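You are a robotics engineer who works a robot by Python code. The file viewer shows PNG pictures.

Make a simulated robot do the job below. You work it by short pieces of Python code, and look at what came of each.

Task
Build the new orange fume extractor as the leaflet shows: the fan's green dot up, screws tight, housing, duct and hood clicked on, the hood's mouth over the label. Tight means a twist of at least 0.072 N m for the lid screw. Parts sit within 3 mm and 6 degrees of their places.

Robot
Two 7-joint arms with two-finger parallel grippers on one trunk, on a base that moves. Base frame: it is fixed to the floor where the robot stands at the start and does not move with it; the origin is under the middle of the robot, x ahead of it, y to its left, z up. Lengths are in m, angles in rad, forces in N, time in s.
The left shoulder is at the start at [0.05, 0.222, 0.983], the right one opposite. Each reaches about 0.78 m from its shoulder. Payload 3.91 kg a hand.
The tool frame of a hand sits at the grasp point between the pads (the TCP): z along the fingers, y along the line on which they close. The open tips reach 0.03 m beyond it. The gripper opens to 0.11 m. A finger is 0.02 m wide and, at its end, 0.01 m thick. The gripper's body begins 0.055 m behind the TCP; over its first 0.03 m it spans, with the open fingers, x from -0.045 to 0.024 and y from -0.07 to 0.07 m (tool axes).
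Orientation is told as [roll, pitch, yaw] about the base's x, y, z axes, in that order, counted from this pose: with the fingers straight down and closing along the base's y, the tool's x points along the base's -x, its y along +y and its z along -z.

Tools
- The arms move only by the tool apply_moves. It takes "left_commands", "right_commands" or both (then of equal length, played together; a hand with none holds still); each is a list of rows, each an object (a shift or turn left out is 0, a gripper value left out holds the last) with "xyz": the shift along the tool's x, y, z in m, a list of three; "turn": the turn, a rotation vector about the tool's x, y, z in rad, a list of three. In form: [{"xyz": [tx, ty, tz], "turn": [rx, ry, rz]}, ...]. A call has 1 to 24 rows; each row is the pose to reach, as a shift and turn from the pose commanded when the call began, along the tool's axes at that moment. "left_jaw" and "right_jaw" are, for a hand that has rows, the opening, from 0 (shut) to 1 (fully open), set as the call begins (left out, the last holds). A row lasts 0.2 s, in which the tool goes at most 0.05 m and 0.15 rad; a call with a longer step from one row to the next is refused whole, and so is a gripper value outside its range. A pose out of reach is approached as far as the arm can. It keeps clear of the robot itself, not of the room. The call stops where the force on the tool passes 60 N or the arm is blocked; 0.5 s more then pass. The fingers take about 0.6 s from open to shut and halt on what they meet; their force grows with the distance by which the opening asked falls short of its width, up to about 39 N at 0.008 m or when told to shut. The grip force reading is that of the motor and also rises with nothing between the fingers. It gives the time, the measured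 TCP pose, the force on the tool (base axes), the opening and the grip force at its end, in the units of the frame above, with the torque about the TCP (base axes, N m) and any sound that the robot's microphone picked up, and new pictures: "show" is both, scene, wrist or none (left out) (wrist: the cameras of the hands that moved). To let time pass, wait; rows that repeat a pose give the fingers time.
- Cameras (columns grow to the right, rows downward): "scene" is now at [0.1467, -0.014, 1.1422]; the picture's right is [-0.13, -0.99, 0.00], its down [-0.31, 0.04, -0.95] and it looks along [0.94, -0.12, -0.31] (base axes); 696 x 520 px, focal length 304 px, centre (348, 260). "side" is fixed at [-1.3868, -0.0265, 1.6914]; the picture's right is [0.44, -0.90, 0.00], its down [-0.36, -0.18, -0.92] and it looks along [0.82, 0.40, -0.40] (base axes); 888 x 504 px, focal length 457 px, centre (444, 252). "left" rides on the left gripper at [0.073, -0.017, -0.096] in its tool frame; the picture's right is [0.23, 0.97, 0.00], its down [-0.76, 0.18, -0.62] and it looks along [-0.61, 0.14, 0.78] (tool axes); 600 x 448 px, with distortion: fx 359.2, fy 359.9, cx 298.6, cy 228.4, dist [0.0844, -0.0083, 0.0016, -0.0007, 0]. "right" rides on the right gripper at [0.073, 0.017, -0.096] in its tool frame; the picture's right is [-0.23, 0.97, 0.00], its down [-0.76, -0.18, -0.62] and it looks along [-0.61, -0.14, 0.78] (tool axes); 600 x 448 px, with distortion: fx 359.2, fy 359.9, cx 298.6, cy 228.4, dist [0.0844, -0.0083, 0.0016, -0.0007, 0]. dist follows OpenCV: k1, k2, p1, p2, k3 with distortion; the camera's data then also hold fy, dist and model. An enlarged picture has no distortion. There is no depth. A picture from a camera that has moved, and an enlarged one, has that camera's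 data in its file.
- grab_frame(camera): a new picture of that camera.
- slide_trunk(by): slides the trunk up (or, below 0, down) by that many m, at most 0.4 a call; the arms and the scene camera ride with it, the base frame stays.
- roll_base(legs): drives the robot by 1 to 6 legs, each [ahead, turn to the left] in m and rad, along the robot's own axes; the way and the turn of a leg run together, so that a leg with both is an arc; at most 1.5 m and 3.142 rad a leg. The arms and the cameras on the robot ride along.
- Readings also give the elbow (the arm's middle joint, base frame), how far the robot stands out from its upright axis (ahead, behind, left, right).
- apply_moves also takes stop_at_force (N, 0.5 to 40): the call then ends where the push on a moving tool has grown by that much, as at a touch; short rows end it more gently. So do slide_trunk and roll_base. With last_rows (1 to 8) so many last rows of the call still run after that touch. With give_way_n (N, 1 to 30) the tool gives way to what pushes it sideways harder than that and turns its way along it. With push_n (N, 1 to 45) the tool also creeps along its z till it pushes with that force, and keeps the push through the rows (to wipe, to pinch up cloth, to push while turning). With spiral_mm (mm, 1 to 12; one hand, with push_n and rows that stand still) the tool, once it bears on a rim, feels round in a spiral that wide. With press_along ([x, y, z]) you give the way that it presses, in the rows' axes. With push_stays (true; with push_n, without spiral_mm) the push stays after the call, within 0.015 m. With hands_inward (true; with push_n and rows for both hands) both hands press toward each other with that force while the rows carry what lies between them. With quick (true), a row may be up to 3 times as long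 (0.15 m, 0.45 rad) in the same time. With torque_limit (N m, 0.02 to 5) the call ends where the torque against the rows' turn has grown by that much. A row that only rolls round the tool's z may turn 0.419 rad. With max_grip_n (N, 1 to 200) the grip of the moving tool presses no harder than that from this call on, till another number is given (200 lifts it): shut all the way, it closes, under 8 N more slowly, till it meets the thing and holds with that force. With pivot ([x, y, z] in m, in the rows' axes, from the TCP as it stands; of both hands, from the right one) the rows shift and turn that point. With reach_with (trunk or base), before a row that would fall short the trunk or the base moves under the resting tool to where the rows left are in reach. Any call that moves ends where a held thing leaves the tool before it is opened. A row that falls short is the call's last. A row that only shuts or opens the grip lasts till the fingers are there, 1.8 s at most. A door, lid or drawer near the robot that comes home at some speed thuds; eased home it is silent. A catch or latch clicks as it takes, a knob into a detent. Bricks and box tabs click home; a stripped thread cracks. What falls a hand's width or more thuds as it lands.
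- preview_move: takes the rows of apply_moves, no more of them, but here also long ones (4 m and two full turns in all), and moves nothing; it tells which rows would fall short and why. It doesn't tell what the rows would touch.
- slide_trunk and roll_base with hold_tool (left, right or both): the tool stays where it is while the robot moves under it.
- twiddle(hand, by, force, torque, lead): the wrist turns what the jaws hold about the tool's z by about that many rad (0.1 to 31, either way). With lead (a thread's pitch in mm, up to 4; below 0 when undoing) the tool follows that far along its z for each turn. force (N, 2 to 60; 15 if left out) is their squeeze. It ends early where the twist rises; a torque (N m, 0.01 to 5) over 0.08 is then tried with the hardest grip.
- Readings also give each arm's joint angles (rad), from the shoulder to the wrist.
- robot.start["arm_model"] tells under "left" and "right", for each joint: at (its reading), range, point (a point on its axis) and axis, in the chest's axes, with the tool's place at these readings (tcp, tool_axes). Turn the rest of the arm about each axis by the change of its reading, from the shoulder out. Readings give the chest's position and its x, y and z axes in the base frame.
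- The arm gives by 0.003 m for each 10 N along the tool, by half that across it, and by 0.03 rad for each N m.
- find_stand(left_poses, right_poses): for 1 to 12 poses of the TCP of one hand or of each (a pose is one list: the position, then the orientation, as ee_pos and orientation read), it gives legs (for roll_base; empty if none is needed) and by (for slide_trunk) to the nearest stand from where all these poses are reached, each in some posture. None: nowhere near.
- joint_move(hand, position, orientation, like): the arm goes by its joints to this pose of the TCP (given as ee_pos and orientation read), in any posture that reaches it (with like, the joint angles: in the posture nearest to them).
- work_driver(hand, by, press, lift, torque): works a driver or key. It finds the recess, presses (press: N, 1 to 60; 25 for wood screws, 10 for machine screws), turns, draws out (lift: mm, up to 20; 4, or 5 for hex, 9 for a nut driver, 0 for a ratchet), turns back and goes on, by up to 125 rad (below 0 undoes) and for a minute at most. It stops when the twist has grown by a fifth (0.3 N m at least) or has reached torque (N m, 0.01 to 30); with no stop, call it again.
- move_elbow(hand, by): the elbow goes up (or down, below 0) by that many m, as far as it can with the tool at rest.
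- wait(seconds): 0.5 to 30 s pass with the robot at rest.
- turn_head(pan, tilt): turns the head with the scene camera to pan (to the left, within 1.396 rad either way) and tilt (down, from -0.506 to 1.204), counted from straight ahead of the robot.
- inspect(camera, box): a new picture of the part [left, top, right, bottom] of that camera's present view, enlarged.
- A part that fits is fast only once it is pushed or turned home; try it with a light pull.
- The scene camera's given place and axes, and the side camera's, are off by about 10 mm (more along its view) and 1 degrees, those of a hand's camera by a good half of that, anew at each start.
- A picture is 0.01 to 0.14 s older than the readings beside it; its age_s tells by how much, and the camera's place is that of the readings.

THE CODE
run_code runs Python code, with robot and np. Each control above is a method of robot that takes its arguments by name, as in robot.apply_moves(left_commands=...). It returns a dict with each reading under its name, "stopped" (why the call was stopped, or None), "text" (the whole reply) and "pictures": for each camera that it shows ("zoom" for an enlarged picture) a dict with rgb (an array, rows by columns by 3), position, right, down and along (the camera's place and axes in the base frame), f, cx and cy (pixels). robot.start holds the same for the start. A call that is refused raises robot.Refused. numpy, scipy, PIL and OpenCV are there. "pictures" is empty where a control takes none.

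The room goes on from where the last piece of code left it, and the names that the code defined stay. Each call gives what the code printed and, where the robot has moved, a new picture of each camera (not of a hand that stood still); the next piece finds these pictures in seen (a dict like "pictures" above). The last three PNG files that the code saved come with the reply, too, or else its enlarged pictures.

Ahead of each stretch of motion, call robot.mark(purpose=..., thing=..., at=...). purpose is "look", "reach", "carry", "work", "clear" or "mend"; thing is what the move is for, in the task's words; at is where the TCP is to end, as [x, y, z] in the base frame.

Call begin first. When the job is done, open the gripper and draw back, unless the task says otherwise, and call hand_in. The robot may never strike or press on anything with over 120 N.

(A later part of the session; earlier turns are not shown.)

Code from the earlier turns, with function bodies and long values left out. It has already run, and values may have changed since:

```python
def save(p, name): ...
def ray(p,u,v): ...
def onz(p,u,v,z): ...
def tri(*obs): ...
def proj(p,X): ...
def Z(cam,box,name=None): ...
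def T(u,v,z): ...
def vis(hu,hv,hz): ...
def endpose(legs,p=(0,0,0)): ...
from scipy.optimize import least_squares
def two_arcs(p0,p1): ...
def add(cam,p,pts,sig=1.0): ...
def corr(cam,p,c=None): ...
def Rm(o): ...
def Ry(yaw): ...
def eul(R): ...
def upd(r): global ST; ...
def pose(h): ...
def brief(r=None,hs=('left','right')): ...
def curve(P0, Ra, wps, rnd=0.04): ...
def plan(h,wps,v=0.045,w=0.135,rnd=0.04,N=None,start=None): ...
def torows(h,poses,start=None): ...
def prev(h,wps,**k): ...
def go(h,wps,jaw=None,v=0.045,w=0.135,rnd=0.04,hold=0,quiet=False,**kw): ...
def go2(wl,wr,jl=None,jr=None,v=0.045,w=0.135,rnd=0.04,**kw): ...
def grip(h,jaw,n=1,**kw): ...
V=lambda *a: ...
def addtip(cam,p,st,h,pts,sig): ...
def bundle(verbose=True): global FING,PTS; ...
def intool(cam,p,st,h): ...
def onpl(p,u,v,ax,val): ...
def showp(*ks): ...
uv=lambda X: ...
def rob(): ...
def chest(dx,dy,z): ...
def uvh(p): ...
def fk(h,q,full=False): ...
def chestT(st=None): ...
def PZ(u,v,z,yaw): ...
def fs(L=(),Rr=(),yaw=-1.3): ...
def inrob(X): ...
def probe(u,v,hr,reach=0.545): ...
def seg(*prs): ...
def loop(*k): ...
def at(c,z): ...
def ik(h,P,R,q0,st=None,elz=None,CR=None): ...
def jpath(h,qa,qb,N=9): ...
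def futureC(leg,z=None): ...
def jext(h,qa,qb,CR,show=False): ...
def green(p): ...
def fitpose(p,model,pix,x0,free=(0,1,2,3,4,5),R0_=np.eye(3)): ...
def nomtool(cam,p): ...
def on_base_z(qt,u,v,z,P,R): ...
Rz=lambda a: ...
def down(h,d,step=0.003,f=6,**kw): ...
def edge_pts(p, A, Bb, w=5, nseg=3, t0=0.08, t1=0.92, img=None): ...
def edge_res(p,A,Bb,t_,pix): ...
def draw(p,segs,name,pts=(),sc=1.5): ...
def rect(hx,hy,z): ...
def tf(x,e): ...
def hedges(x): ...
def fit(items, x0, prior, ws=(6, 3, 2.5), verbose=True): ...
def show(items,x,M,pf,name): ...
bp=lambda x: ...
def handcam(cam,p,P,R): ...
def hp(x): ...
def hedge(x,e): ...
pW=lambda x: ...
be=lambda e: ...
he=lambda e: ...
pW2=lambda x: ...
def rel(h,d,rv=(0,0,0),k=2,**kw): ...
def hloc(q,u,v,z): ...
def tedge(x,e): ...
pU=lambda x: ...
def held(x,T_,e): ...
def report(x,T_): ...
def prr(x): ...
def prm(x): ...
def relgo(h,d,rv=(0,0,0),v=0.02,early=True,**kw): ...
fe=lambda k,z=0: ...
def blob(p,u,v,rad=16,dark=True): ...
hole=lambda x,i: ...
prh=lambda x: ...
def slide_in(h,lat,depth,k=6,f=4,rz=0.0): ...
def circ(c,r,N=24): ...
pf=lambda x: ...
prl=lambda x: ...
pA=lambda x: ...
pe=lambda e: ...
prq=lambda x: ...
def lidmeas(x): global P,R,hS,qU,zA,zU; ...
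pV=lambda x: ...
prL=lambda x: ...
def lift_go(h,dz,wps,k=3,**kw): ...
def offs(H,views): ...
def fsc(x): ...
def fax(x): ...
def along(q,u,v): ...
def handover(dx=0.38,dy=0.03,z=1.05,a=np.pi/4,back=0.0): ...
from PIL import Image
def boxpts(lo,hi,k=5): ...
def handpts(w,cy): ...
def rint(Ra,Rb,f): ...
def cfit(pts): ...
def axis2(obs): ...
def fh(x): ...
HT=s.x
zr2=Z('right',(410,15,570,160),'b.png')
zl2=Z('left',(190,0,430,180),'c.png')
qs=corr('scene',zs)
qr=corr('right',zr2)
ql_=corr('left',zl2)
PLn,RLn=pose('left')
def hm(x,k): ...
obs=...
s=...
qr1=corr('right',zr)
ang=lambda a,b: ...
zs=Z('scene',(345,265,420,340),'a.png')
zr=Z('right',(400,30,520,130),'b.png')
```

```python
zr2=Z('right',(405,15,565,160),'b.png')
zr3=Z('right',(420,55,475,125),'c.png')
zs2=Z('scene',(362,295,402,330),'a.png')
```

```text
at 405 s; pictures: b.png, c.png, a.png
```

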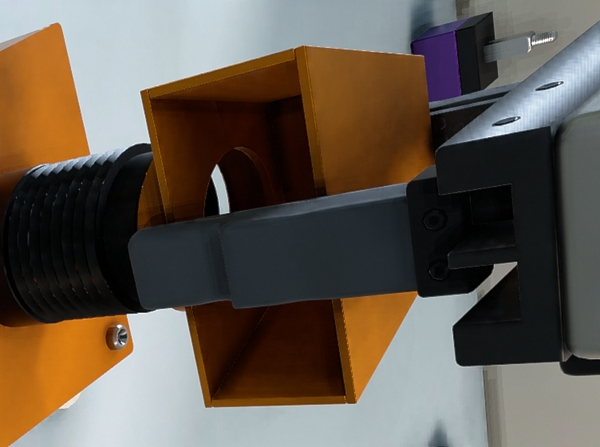

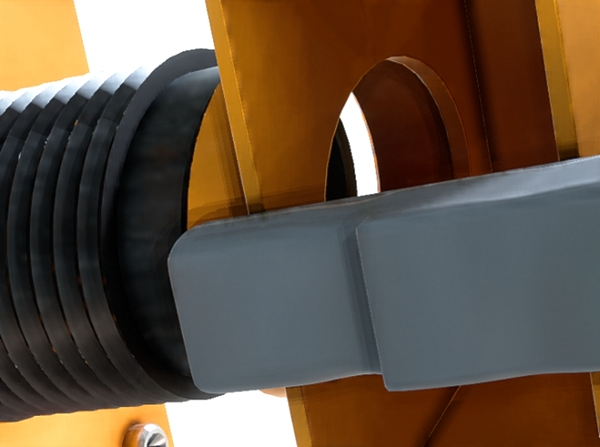

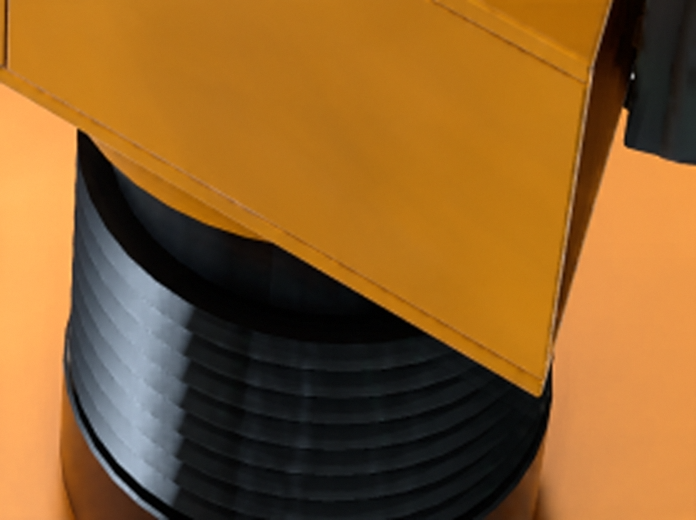

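```python
qs=corr('scene',zs); qr=corr('right',zr2)
obs=[(qs,'A',(459,236)),(qs,'Ab',(435,393)),(qs,'D',(177,86)),(qs,'Db',(175,242)),(qr,'A',(303,45)),(qr,'B',(356,403)),(qr,'Ab',(141,90)),(qr,'Bb',(205,407)),(qr,'D',(424,55))]
s=least_squares(lambda x:np.concatenate([proj(q,hm(x,k))-np.array(p) for q,k,p in obs]),np.r_[0.738,0.349,1.0,-0.19],x_scale=0.001); print(s.x.round(4),s.fun.round(1))
for sel,nm in((slice(0,4),'scene'),(slice(4,9),'right')):
    s2=least_squares(lambda x:np.concatenate([proj(q,hm(x,k))-np.array(p) for q,k,p in obs[sel]]),np.r_[0.738,0.349,1.0,-0.19],x_scale=0.001); print(nm,s2.x.round(4),s2.fun.round(1))
q3=corr('right',zr3); q2=corr('scene',zs2)
def cfr(q,px,z,rr):
    P=np.array([onz(q,*a,z) for a in px])[:,:2]
    s=least_squares(lambda c:np.linalg.norm(P-c,axis=1)-rr,[0.738,0.347],x_scale=0.001); return s.x.round(4),(s.fun*1000).round(1)
for z in(0.935,0.936,0.937):
    print(z,'spigot scene',cfr(q2,[(92,137),(120,172),(160,205),(210,230),(260,240)],z,0.0245),'right',cfr(q3,[(219,84),(205,112),(195,150),(189,190),(186,225)],z,0.0245))
for z in(0.921,0.923):
    print(z,'shoulder scene',cfr(q2,[(79,150),(110,235),(170,295),(240,333),(330,345)],z,0.024),'right',cfr(q3,[(200,49),(150,68),(120,120),(104,190),(108,280),(130,350),(170,393)],z,0.024))
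def ov(z,q,name,cs):
    im=np.ascontiguousarray(z['rgb']).copy()
    import cv2
    for c,rr,col in cs:
        for a in np.linspace(0,2*np.pi,90):
            p=proj(q,c+rr*V(np.cos(a),np.sin(a),0)); cv2.circle(im,(int(round(p[0])),int(round(p[1]))),1,col,-1)
    Image.fromarray(im).save(name)
cs=[(V(0.7374,0.347,0.935),0.0195,(0,255,0)),(V(0.7374,0.347,0.923),0.024,(0,255,255)),(V(0.7374,0.347,0.923),0.021,(0,128,255)),(V(0.7374,0.347,0.936),0.0245,(255,0,0))]
ov(zr3,q3,'c.png',cs); ov(zs2,q2,'a.png',cs)
```

```text
[ 0.7378  0.3459  0.9919 -0.1719] [ 2.3  2.6  1.9  0.  -3.3 -0.9 -4.1 -2.3 -1.1 -1.  -1.4  5.7 -2.  -1.9  1.   3.6  1.4 -2.7]
scene [ 0.7376  0.3424  0.9879 -0.175 ] [ 0.7  2.9  0.7 -1.7 -0.3  0.9 -1.3 -2.5]
right [ 0.7424  0.3438  0.9893 -0.1741] [-0.6  0.6 -2.2  1.7  1.  -1.3  2.3 -0.1 -0.2 -0.9]
0.935 spigot scene (array([0.7397, 0.346 ]), array([-0.2,  0. ,  0.2,  0.2, -0.3])) right (array([0.7406, 0.3448]), array([-0. ,  0.1, -0.1, -0.2,  0.2]))
0.936 spigot scene (array([0.7397, 0.3468]), array([-0.2,  0. ,  0.2,  0.3, -0.3])) right (array([0.7393, 0.3454]), array([-0. ,  0.2, -0.1, -0.2,  0.2]))
0.937 spigot scene (array([0.7397, 0.3476]), array([-0.2,  0. ,  0.2,  0.3, -0.3])) right (array([0.738 , 0.3461]), array([-0. ,  0.2, -0.1, -0.2,  0.2]))
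0.921 shoulder scene (array([0.7378, 0.3463]), array([-0.1, -0.1,  0. ,  0.3, -0.3])) right (array([0.7407, 0.3457]), array([-0.1,  0.6,  0.2, -0.3, -0.5,  0.2,  0.5]))
0.923 shoulder scene (array([0.7377, 0.3479]), array([-0.1, -0.1,  0. ,  0.3, -0.3])) right (array([0.7383, 0.3468]), array([-0.3,  0.6,  0.2, -0.2, -0.5,  0.1,  0.4]))
at 405 s; pictures: c.png, a.png
```

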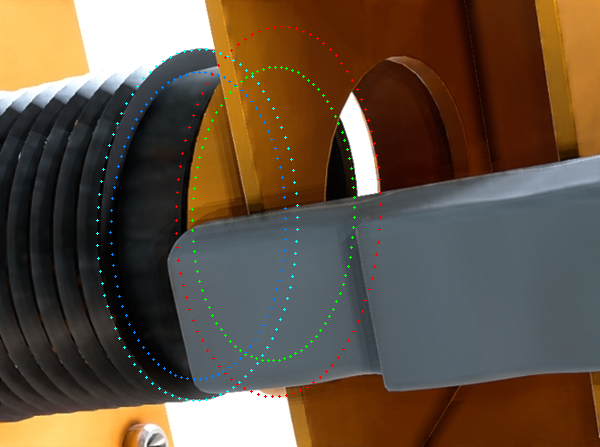

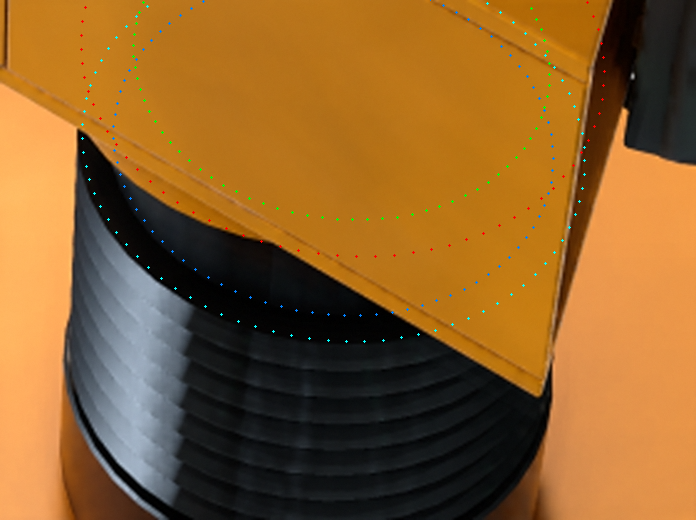

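```python
robot.mark(purpose='mend',thing='centre the hood on the duct',at=[0.7373,0.3474,0.9745])
r=rel('left',V(-0.0020,0.0016,0.0012),k=1)
P=np.array(r['left_ee_pos']); e=V(0.7373,0.3474,0)-at(P,0); print('left to do',e*1000)
lat=(0,0) if np.linalg.norm(e)<0.0008 else (e[0]*0.6,e[1]*0.6)
robot.mark(purpose='work',thing='press the hood on',at=[0.7373,0.3474,0.961])
r=slide_in('left',lat,0.018,k=6,f=9)
zs=Z('scene',(345,265,420,340),'a.png')
zr=Z('right',(400,30,520,130),'b.png')
```

```text
t 405.2 stopped None ["left joints allow a turn about the tool's z of: [4.014, -1.92]", 'stops so far: 1']
  left [0.7372, 0.3475, 0.9733] [0.0, -0.004, -1.752] F [-1.0, 0.8, 0.6] T [-0.01, -0.02, -0.02] w 0.0544 g 22.7 
     q [1.459, 0.188, -1.382, 1.639, 1.468, -1.744, 1.169] el [1.0113, 0.4308, 1.1144]
left to do [ 0.1 -0.1  0. ]
t 407.4 stopped stopped in row 7 (left hand): the force on the tool changed by as much as was asked; the commanded pose now lies on the row's line, as far along as the tool got ["left joints allow a turn about the tool's z of: [4.014, -1.92]", 'heard: snap, pop', 'stops so far: 1', "stopped in row 7 (left hand): the force on the tool changed by as much as was asked; the commanded pose now lies on the row's line, as far along as the tool got"]
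  left [0.7369, 0.3474, 0.9618] [-0.002, -0.004, -1.754] F [-0.4, 0.8, -0.2] T [0.01, 0.04, -0.03] w 0.0544 g 22.5 
     q [1.436, 0.192, -1.395, 1.642, 1.445, -1.726, 1.166] el [1.0107, 0.4294, 1.1089]
at 407 s; pictures: scene, left, side, a.png, b.png
```

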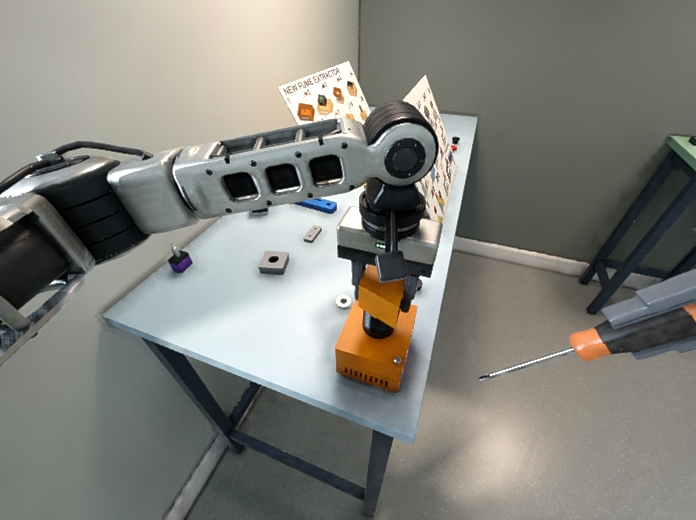

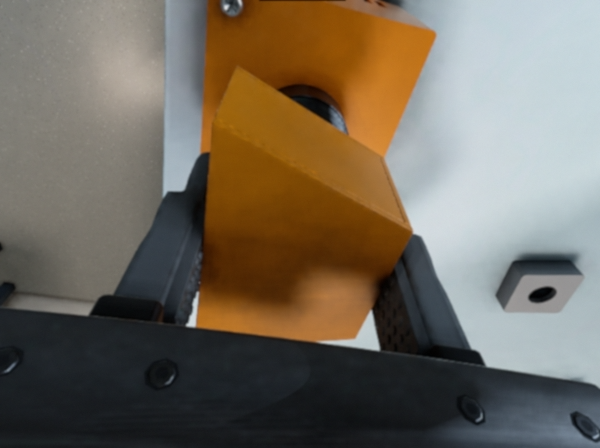

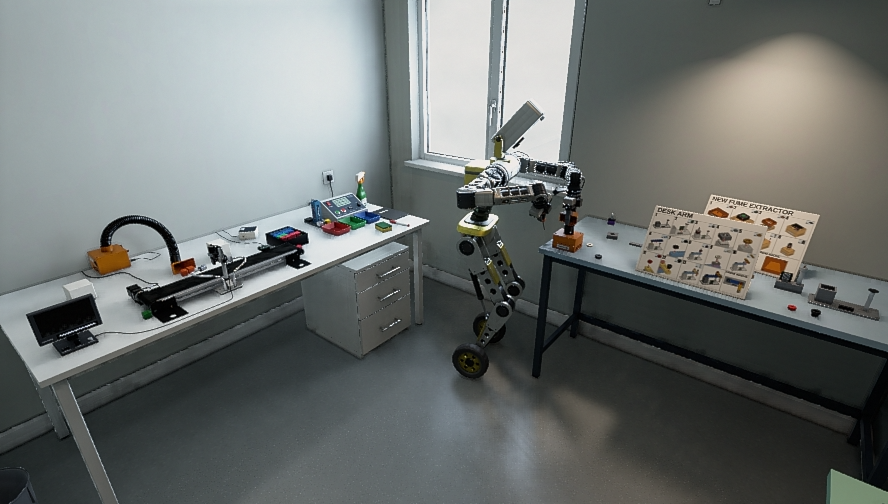

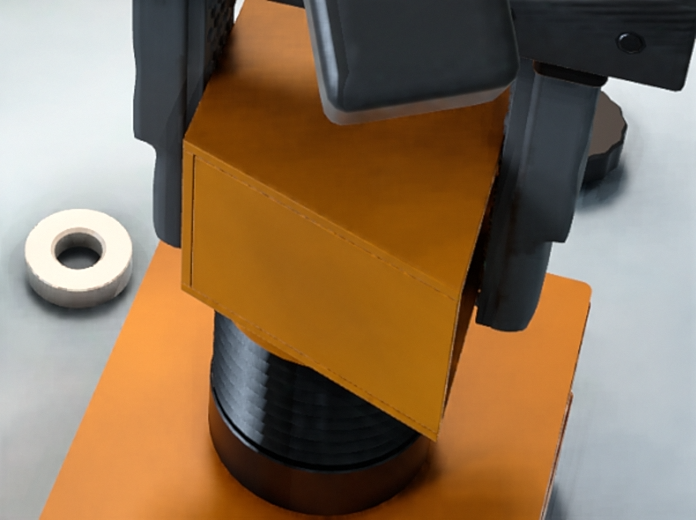

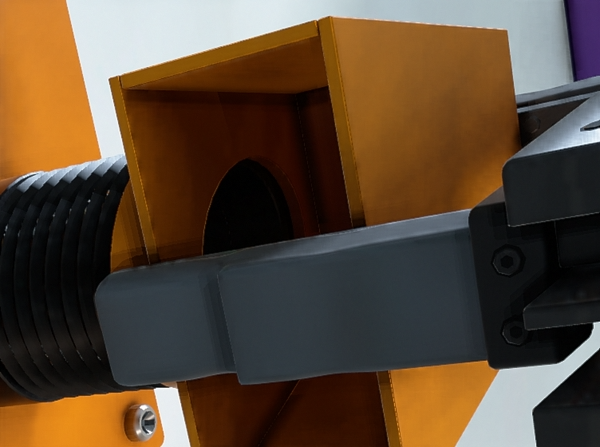

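```python
zs0=Z('scene',(325,290,425,395))
robot.mark(purpose='work',thing='light pull on the hood',at=[0.7369,0.3474,0.966])
r=rel('left',V(0,0,0.005),k=2,stop_at_force=7)
zs=Z('scene',(325,290,425,395),'a.png'); save(zs0,'b.png')
zr=Z('right',(340,35,500,160),'c.png')
```

```text
t 408.3 stopped None ["left joints allow a turn about the tool's z of: [4.014, -1.92]", 'stops so far: 1']
  left [0.738, 0.347, 0.9658] [-0.004, -0.006, -1.755] F [-1.1, -1.3, -0.7] T [-0.04, 0.09, -0.03] w 0.0544 g 22.7 
     q [1.44, 0.197, -1.388, 1.649, 1.45, -1.73, 1.168] el [1.0157, 0.4287, 1.1088]
at 408 s; pictures: scene, left, side, a.png, b.png, c.png
```

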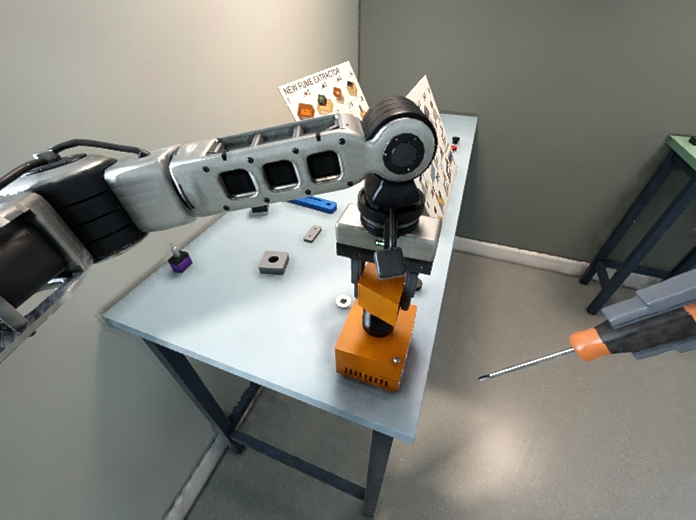

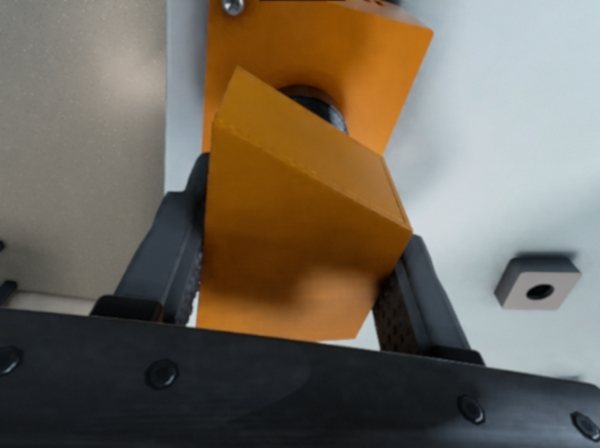

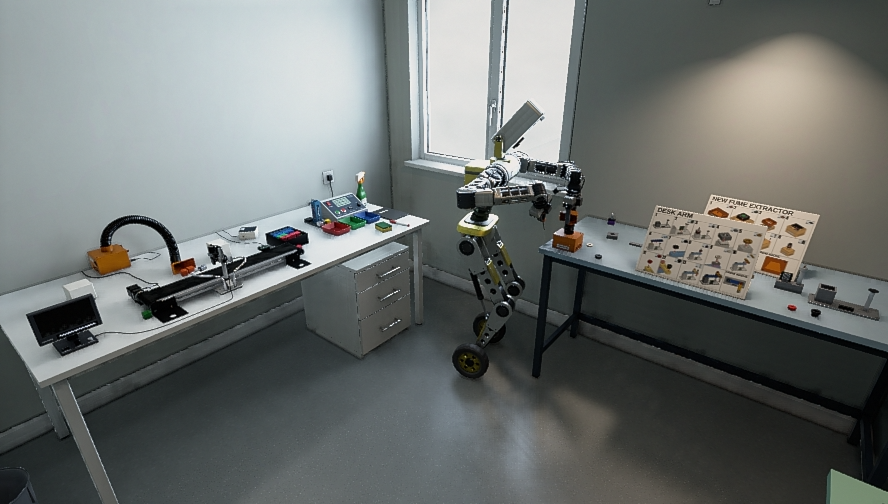

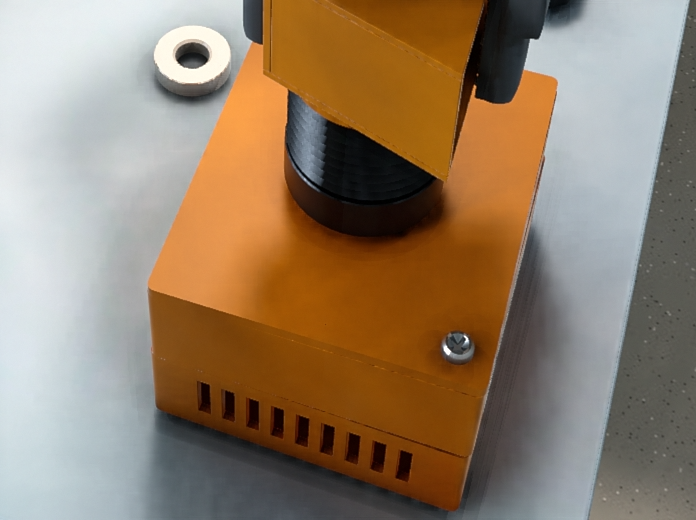

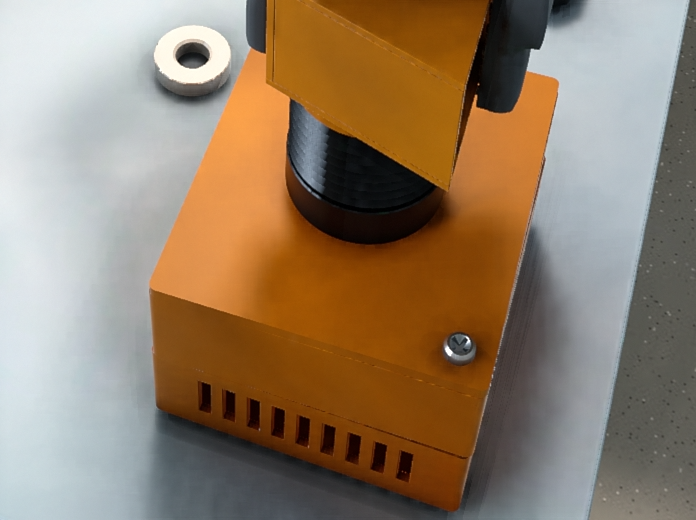

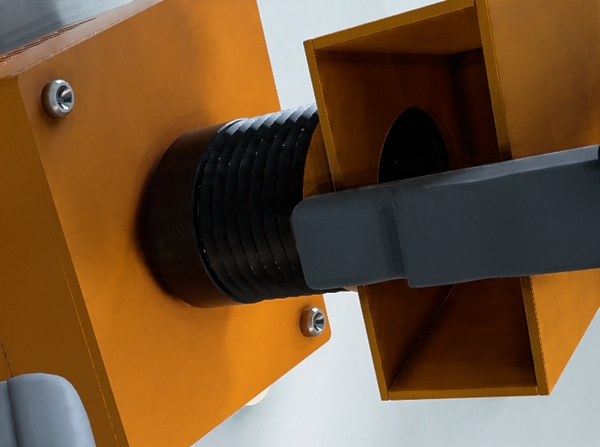

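```python
robot.mark(purpose='mend',thing='press the duct home again',at=[0.7372,0.3472,0.9615])
r=slide_in('left',(-0.0003,0.0),0.007,k=7,f=5)
zs=Z('scene',(325,290,425,395),'a.png')
zr=Z('right',(340,35,500,160),'c.png')
```

```text
t 410.5 stopped stopped in row 8 (left hand): the force on the tool changed by as much as was asked; the commanded pose now lies on the row's line, as far along as the tool got ["left joints allow a turn about the tool's z of: [4.014, -1.92]", 'stops so far: 1', "stopped in row 8 (left hand): the force on the tool changed by as much as was asked; the commanded pose now lies on the row's line, as far along as the tool got"]
  left [0.7386, 0.3476, 0.9615] [-0.001, -0.002, -1.754] F [-0.1, -0.3, 1.5] T [0.02, 0.06, 0.02] w 0.0544 g 22.4 
     q [1.435, 0.192, -1.395, 1.642, 1.443, -1.728, 1.166] el [1.0118, 0.4325, 1.1083]
at 410 s; pictures: scene, left, side, a.png, c.png
```

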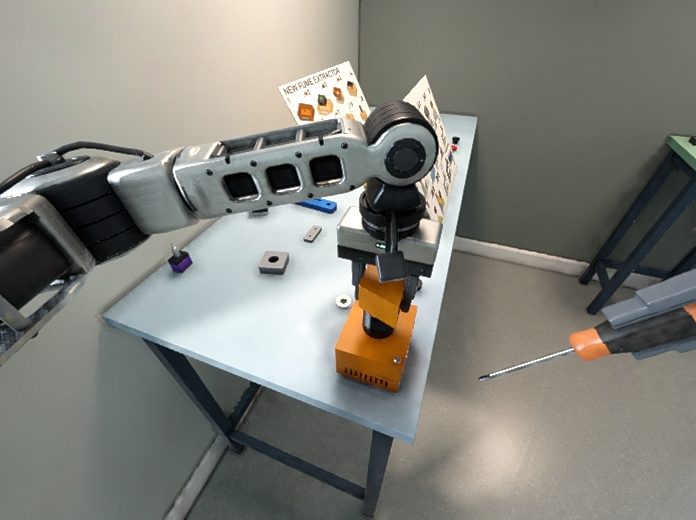

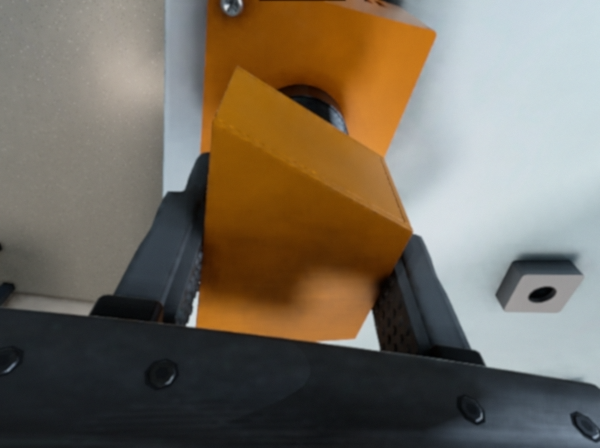

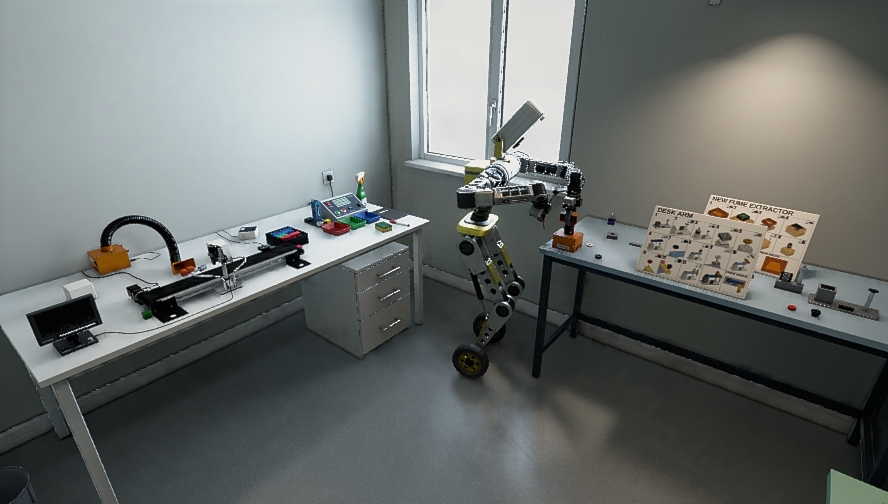

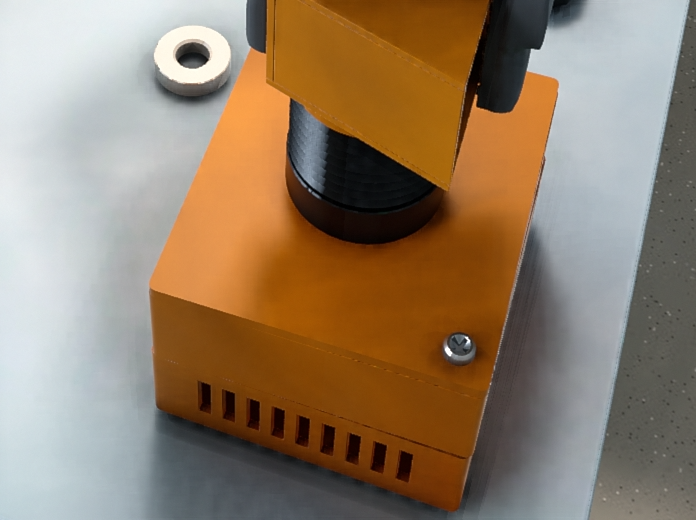

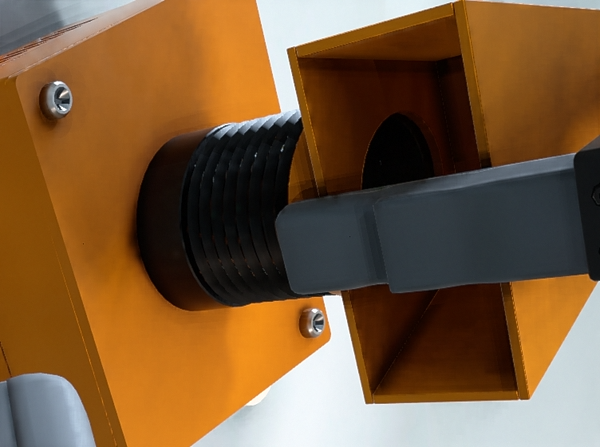

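```python
robot.mark(purpose='mend',thing='press the duct home again',at=[0.7386,0.3476,0.961])
r=slide_in('left',(0.0,0.0),0.006,k=6,f=9)
```

```text
t 412.4 stopped stopped in row 7 (left hand): the force on the tool changed by as much as was asked; the commanded pose now lies on the row's line, as far along as the tool got ["left joints allow a turn about the tool's z of: [4.014, -1.92]", 'stops so far: 1', "stopped in row 7 (left hand): the force on the tool changed by as much as was asked; the commanded pose now lies on the row's line, as far along as the tool got"]
  left [0.7386, 0.3476, 0.9615] [-0.002, -0.002, -1.754] F [-0.9, -0.1, 1.5] T [0.05, 0.01, -0.01] w 0.0544 g 23.1 
     q [1.433, 0.19, -1.393, 1.642, 1.443, -1.728, 1.166] el [1.011, 0.4316, 1.1092]
at 412 s; pictures: scene, side
```

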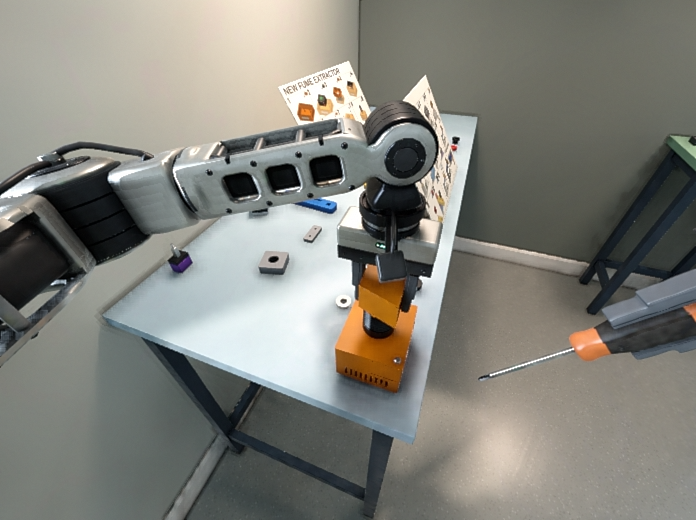

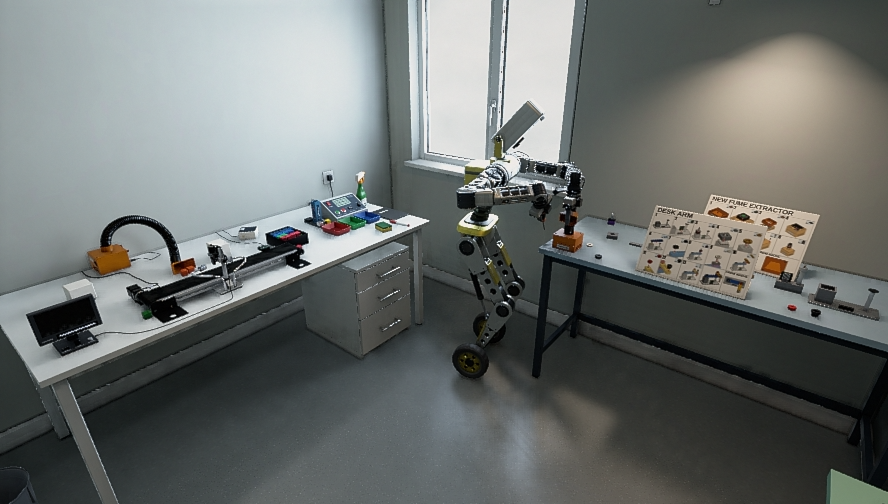

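```python
PH0=pose('left')
robot.mark(purpose='mend',thing='lift the duct clear of the collar',at=[0.7382,0.3474,0.980])
r=rel('left',V(-0.0004,0,0.019),k=5,stop_at_force=4.5)
zs=Z('scene',(350,285,410,345),'a.png')
zr=Z('right',(365,55,465,140),'b.png')
zs1=Z('scene',(325,290,425,395),'c.png')
```

```text
t 413.9 stopped None ["left joints allow a turn about the tool's z of: [4.014, -1.745]", 'stops so far: 1']
  left [0.7376, 0.3473, 0.9801] [-0.001, -0.002, -1.754] F [0.1, -0.3, -0.8] T [-0.01, 0.02, -0.01] w 0.0544 g 23.1 
     q [1.463, 0.187, -1.365, 1.639, 1.473, -1.761, 1.169] el [1.0092, 0.4272, 1.1193]
at 414 s; pictures: scene, left, side, a.png, b.png, c.png
```

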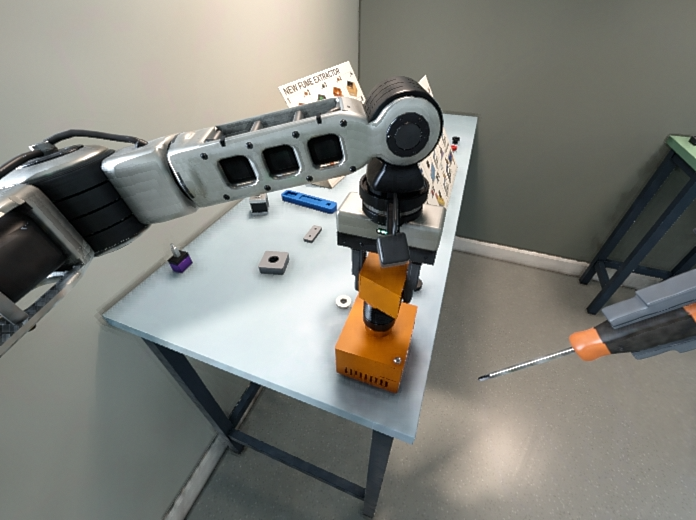

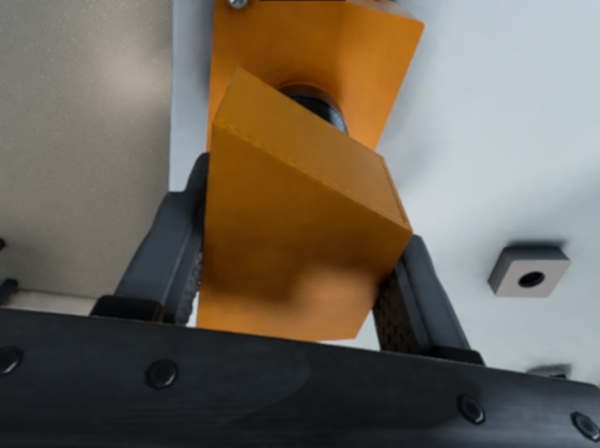

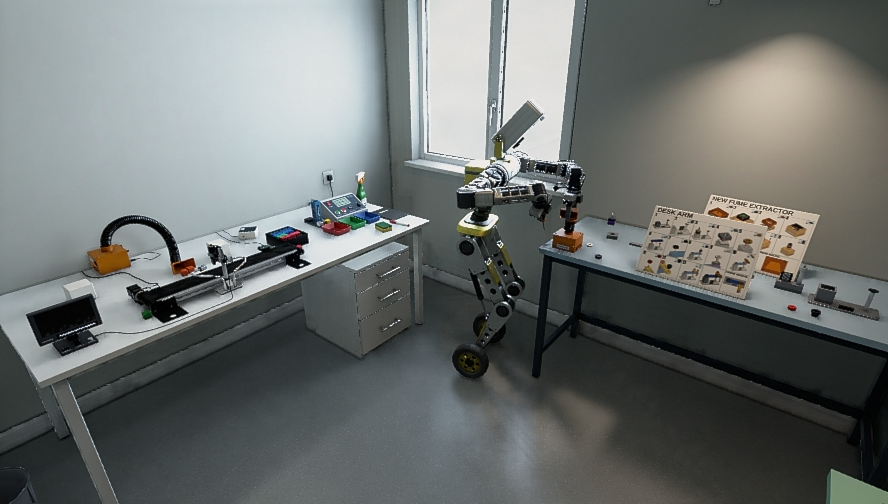

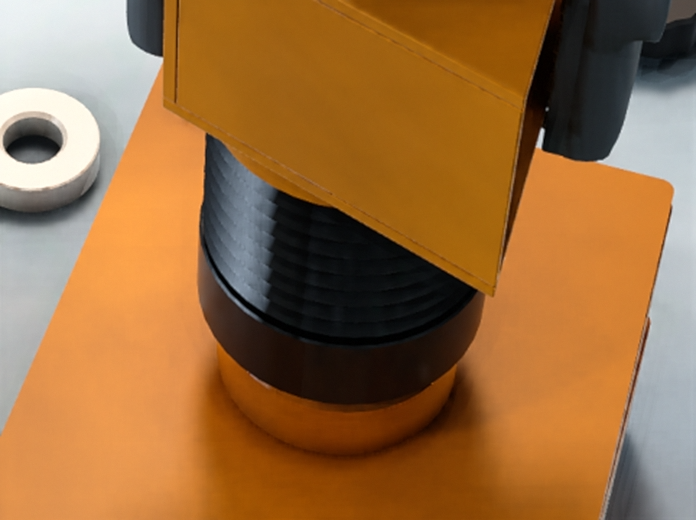

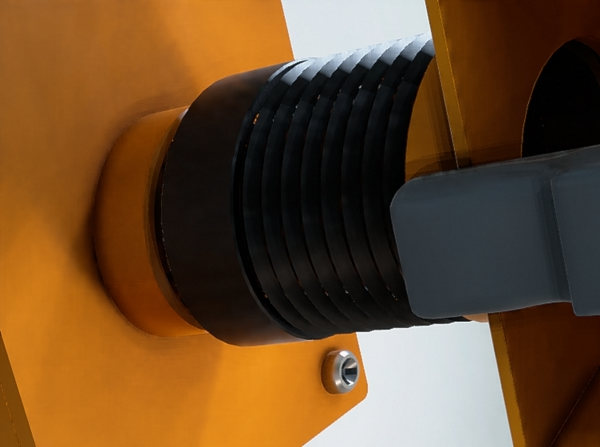

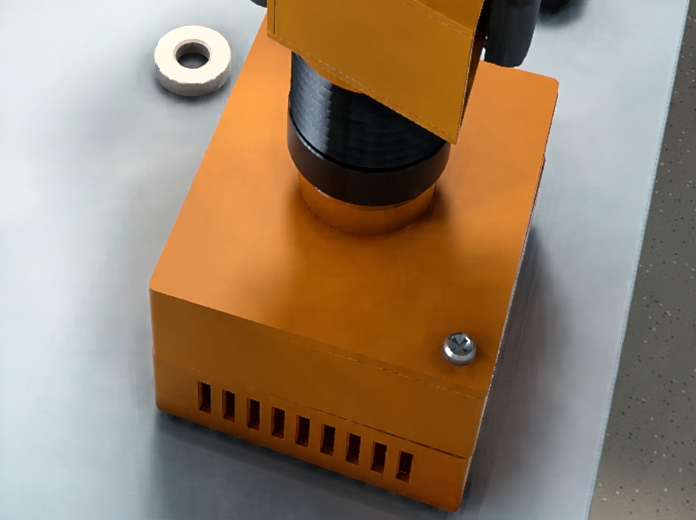

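```python
qs=corr('scene',zs);qr=corr('right',zr)
c1=axis2([(qs,(217.5,360),(457.5,375)),(qr,(165,110),(172,336))]); c2=axis2([(qs,(197.5,275),(482,305)),(qr,(260,68),(262,346))])
dd=(c2[0]-c1[0]); print(c1,c2,dd*1000)
assert np.linalg.norm(dd)<0.002
robot.mark(purpose='mend',thing='press the duct home again',at=[0.7378,0.3474,0.961])
PLn,RLn=pose('left')
lat=-dd*0.5
zz=[0.0035,0.0075,0.0115,0.015,0.017,0.0185,0.0197,0.0209,0.0221,0.0233,0.0245]
rows=[dict(xyz=[float(a) for a in RLn.T@V(lat[0],lat[1],-z)]) for z in zz]
r=upd(robot.apply_moves(left_commands=rows,stop_at_force=8)); brief(r,('left',))
zs1=Z('scene',(325,290,425,395),'c.png')
```

```text
(array([0.7374, 0.3469]), [0.0212, 0.0211]) (array([0.7383, 0.3465]), [0.0245, 0.0247]) [ 0.9406 -0.4121]
t 416.6 stopped stopped in row 11 (left hand): the force on the tool changed by as much as was asked; the commanded pose now lies on the row's line, as far along as the tool got ["left joints allow a turn about the tool's z of: [4.014, -1.92]", 'stops so far: 1', "stopped in row 11 (left hand): the force on the tool changed by as much as was asked; the commanded pose now lies on the row's line, as far along as the tool got"]
  left [0.7367, 0.3493, 0.9615] [-0.001, -0.002, -1.754] F [0.5, 0.2, 0.7] T [0.03, -0.02, -0.03] w 0.0544 g 22.3 
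     q [1.429, 0.188, -1.388, 1.642, 1.438, -1.733, 1.168] el [1.01, 0.4322, 1.1053]
at 417 s; pictures: scene, left, side, c.png
```

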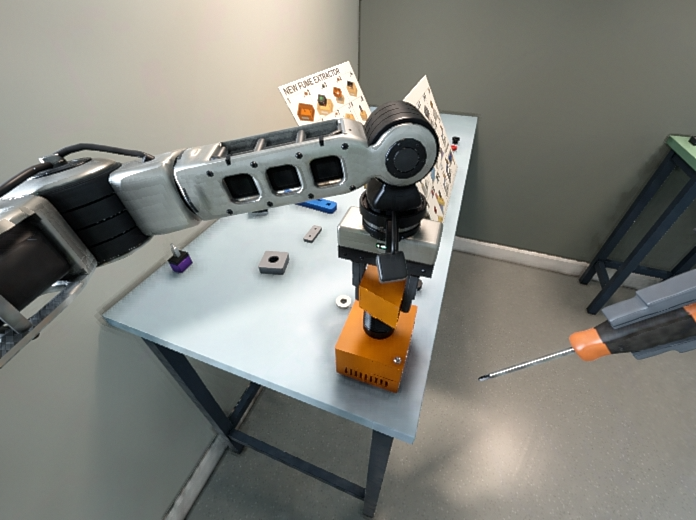

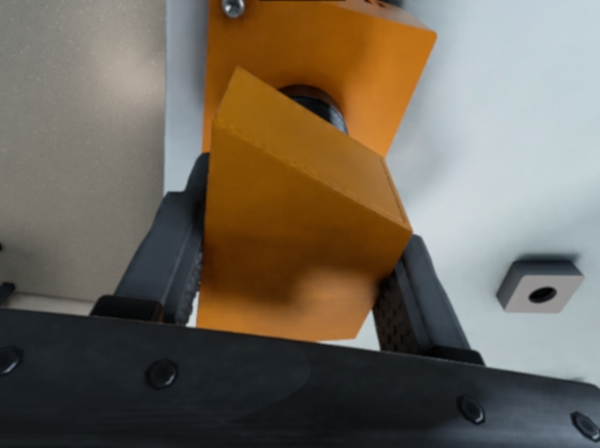

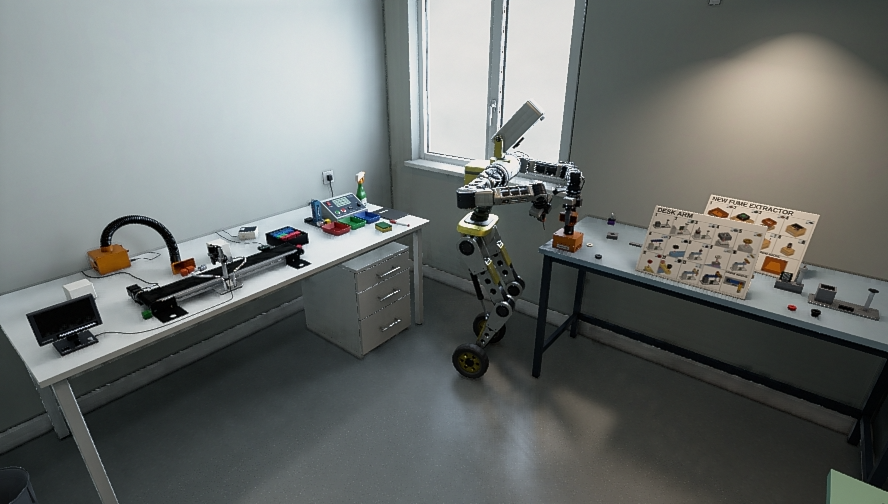

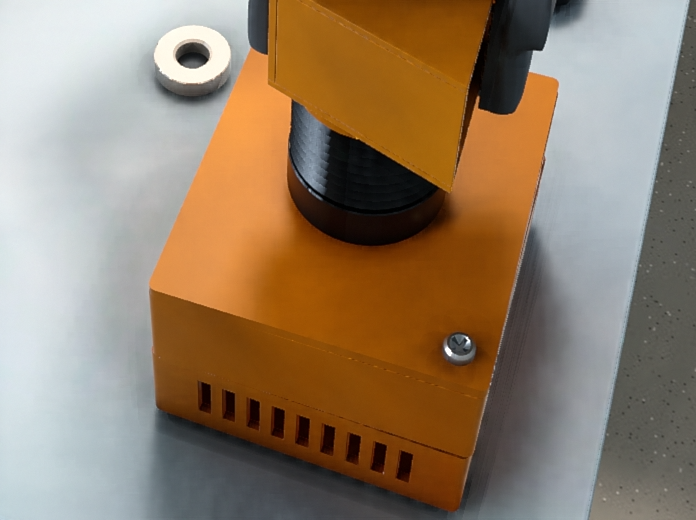

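```python
zs=Z('scene',(350,285,410,345),'a.png')
zr=Z('right',(365,55,465,140),'b.png')
zr4=Z('right',(425,55,485,115),'c.png')
```

```text
at 417 s; pictures: a.png, b.png, c.png
```

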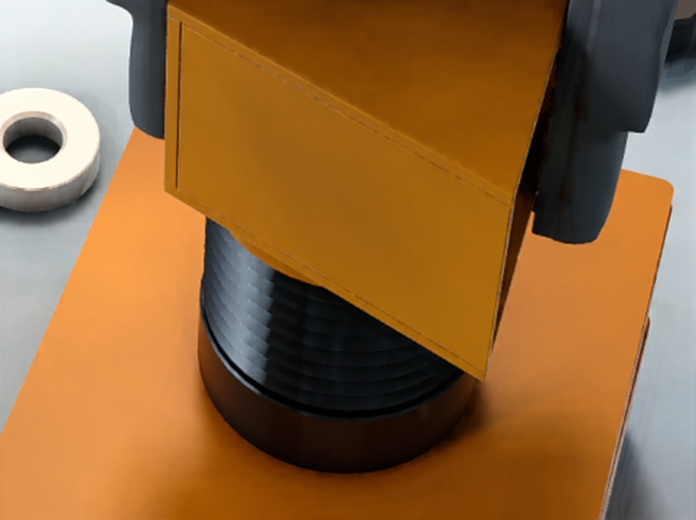

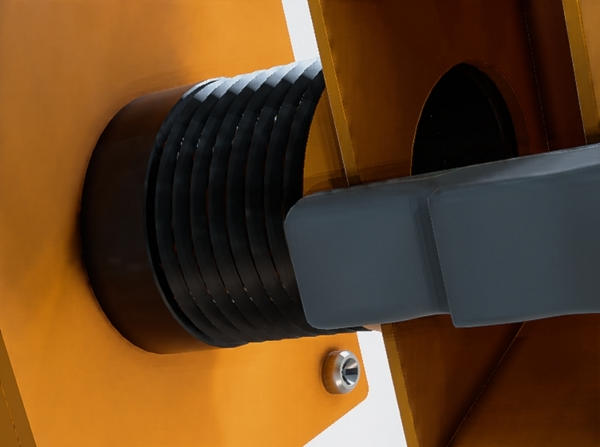

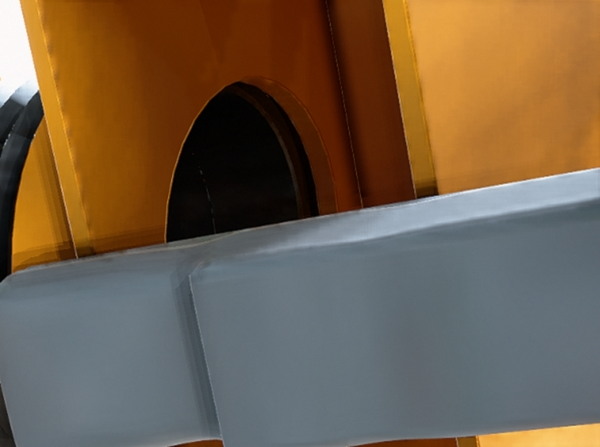

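```python
robot.mark(purpose='mend',thing='press the duct home again',at=[0.7367,0.3493,0.961])
PLn,RLn=pose('left')
zz=[0.0018,0.0036,0.005,0.005,0.005]
rows=[dict(xyz=[float(a) for a in RLn.T@V(0,0,-z)]) for z in zz]
r=upd(robot.apply_moves(left_commands=rows)); brief(r,('left',))
```

```text
t 417.7 stopped None ["left joints allow a turn about the tool's z of: [4.014, -1.92]", 'stops so far: 1']
  left [0.7366, 0.3492, 0.9614] [-0.001, -0.002, -1.754] F [1.3, -0.6, 13.7] T [0.16, -0.14, -0.02] w 0.0544 g 23.3 
     q [1.428, 0.188, -1.388, 1.639, 1.436, -1.733, 1.164] el [1.0087, 0.428, 1.1082]
at 418 s; pictures: scene, side
```

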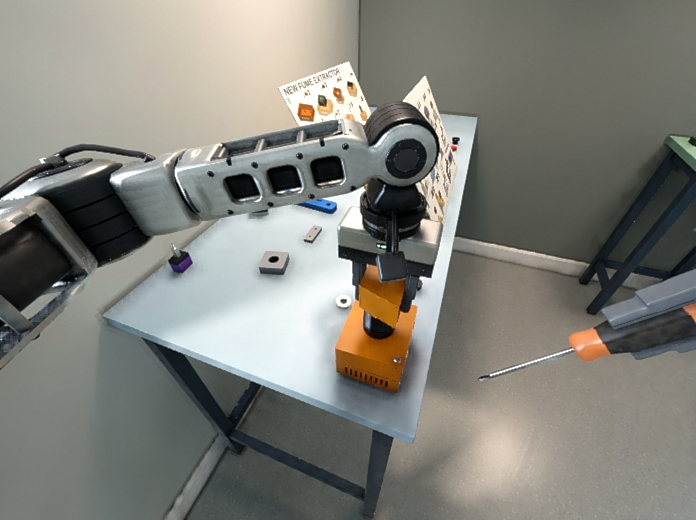

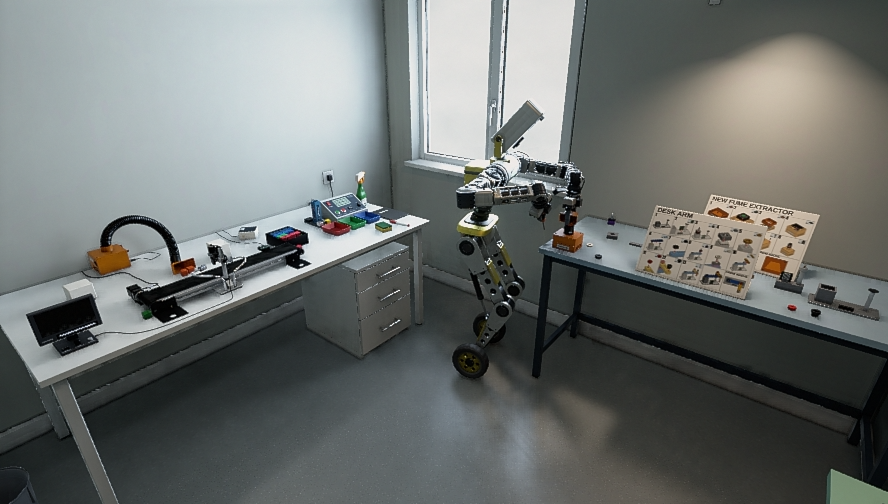

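```python
PLn,RLn=pose('left')
zz=[0.0016,0.0032,0.0032,0.0032]
rows=[dict(xyz=[float(a) for a in RLn.T@V(0,0,-z)]) for z in zz]
r=upd(robot.apply_moves(left_commands=rows)); brief(r,('left',))
```

```text
t 418.6 stopped None ["left joints allow a turn about the tool's z of: [4.014, -1.92]", 'stops so far: 1']
  left [0.7366, 0.3492, 0.9614] [-0.001, -0.002, -1.754] F [2.1, -0.4, 17.7] T [0.2, -0.16, -0.01] w 0.0544 g 23.1 
     q [1.426, 0.187, -1.388, 1.639, 1.436, -1.735, 1.164] el [1.0095, 0.4309, 1.106]
at 419 s; pictures: scene, side
```

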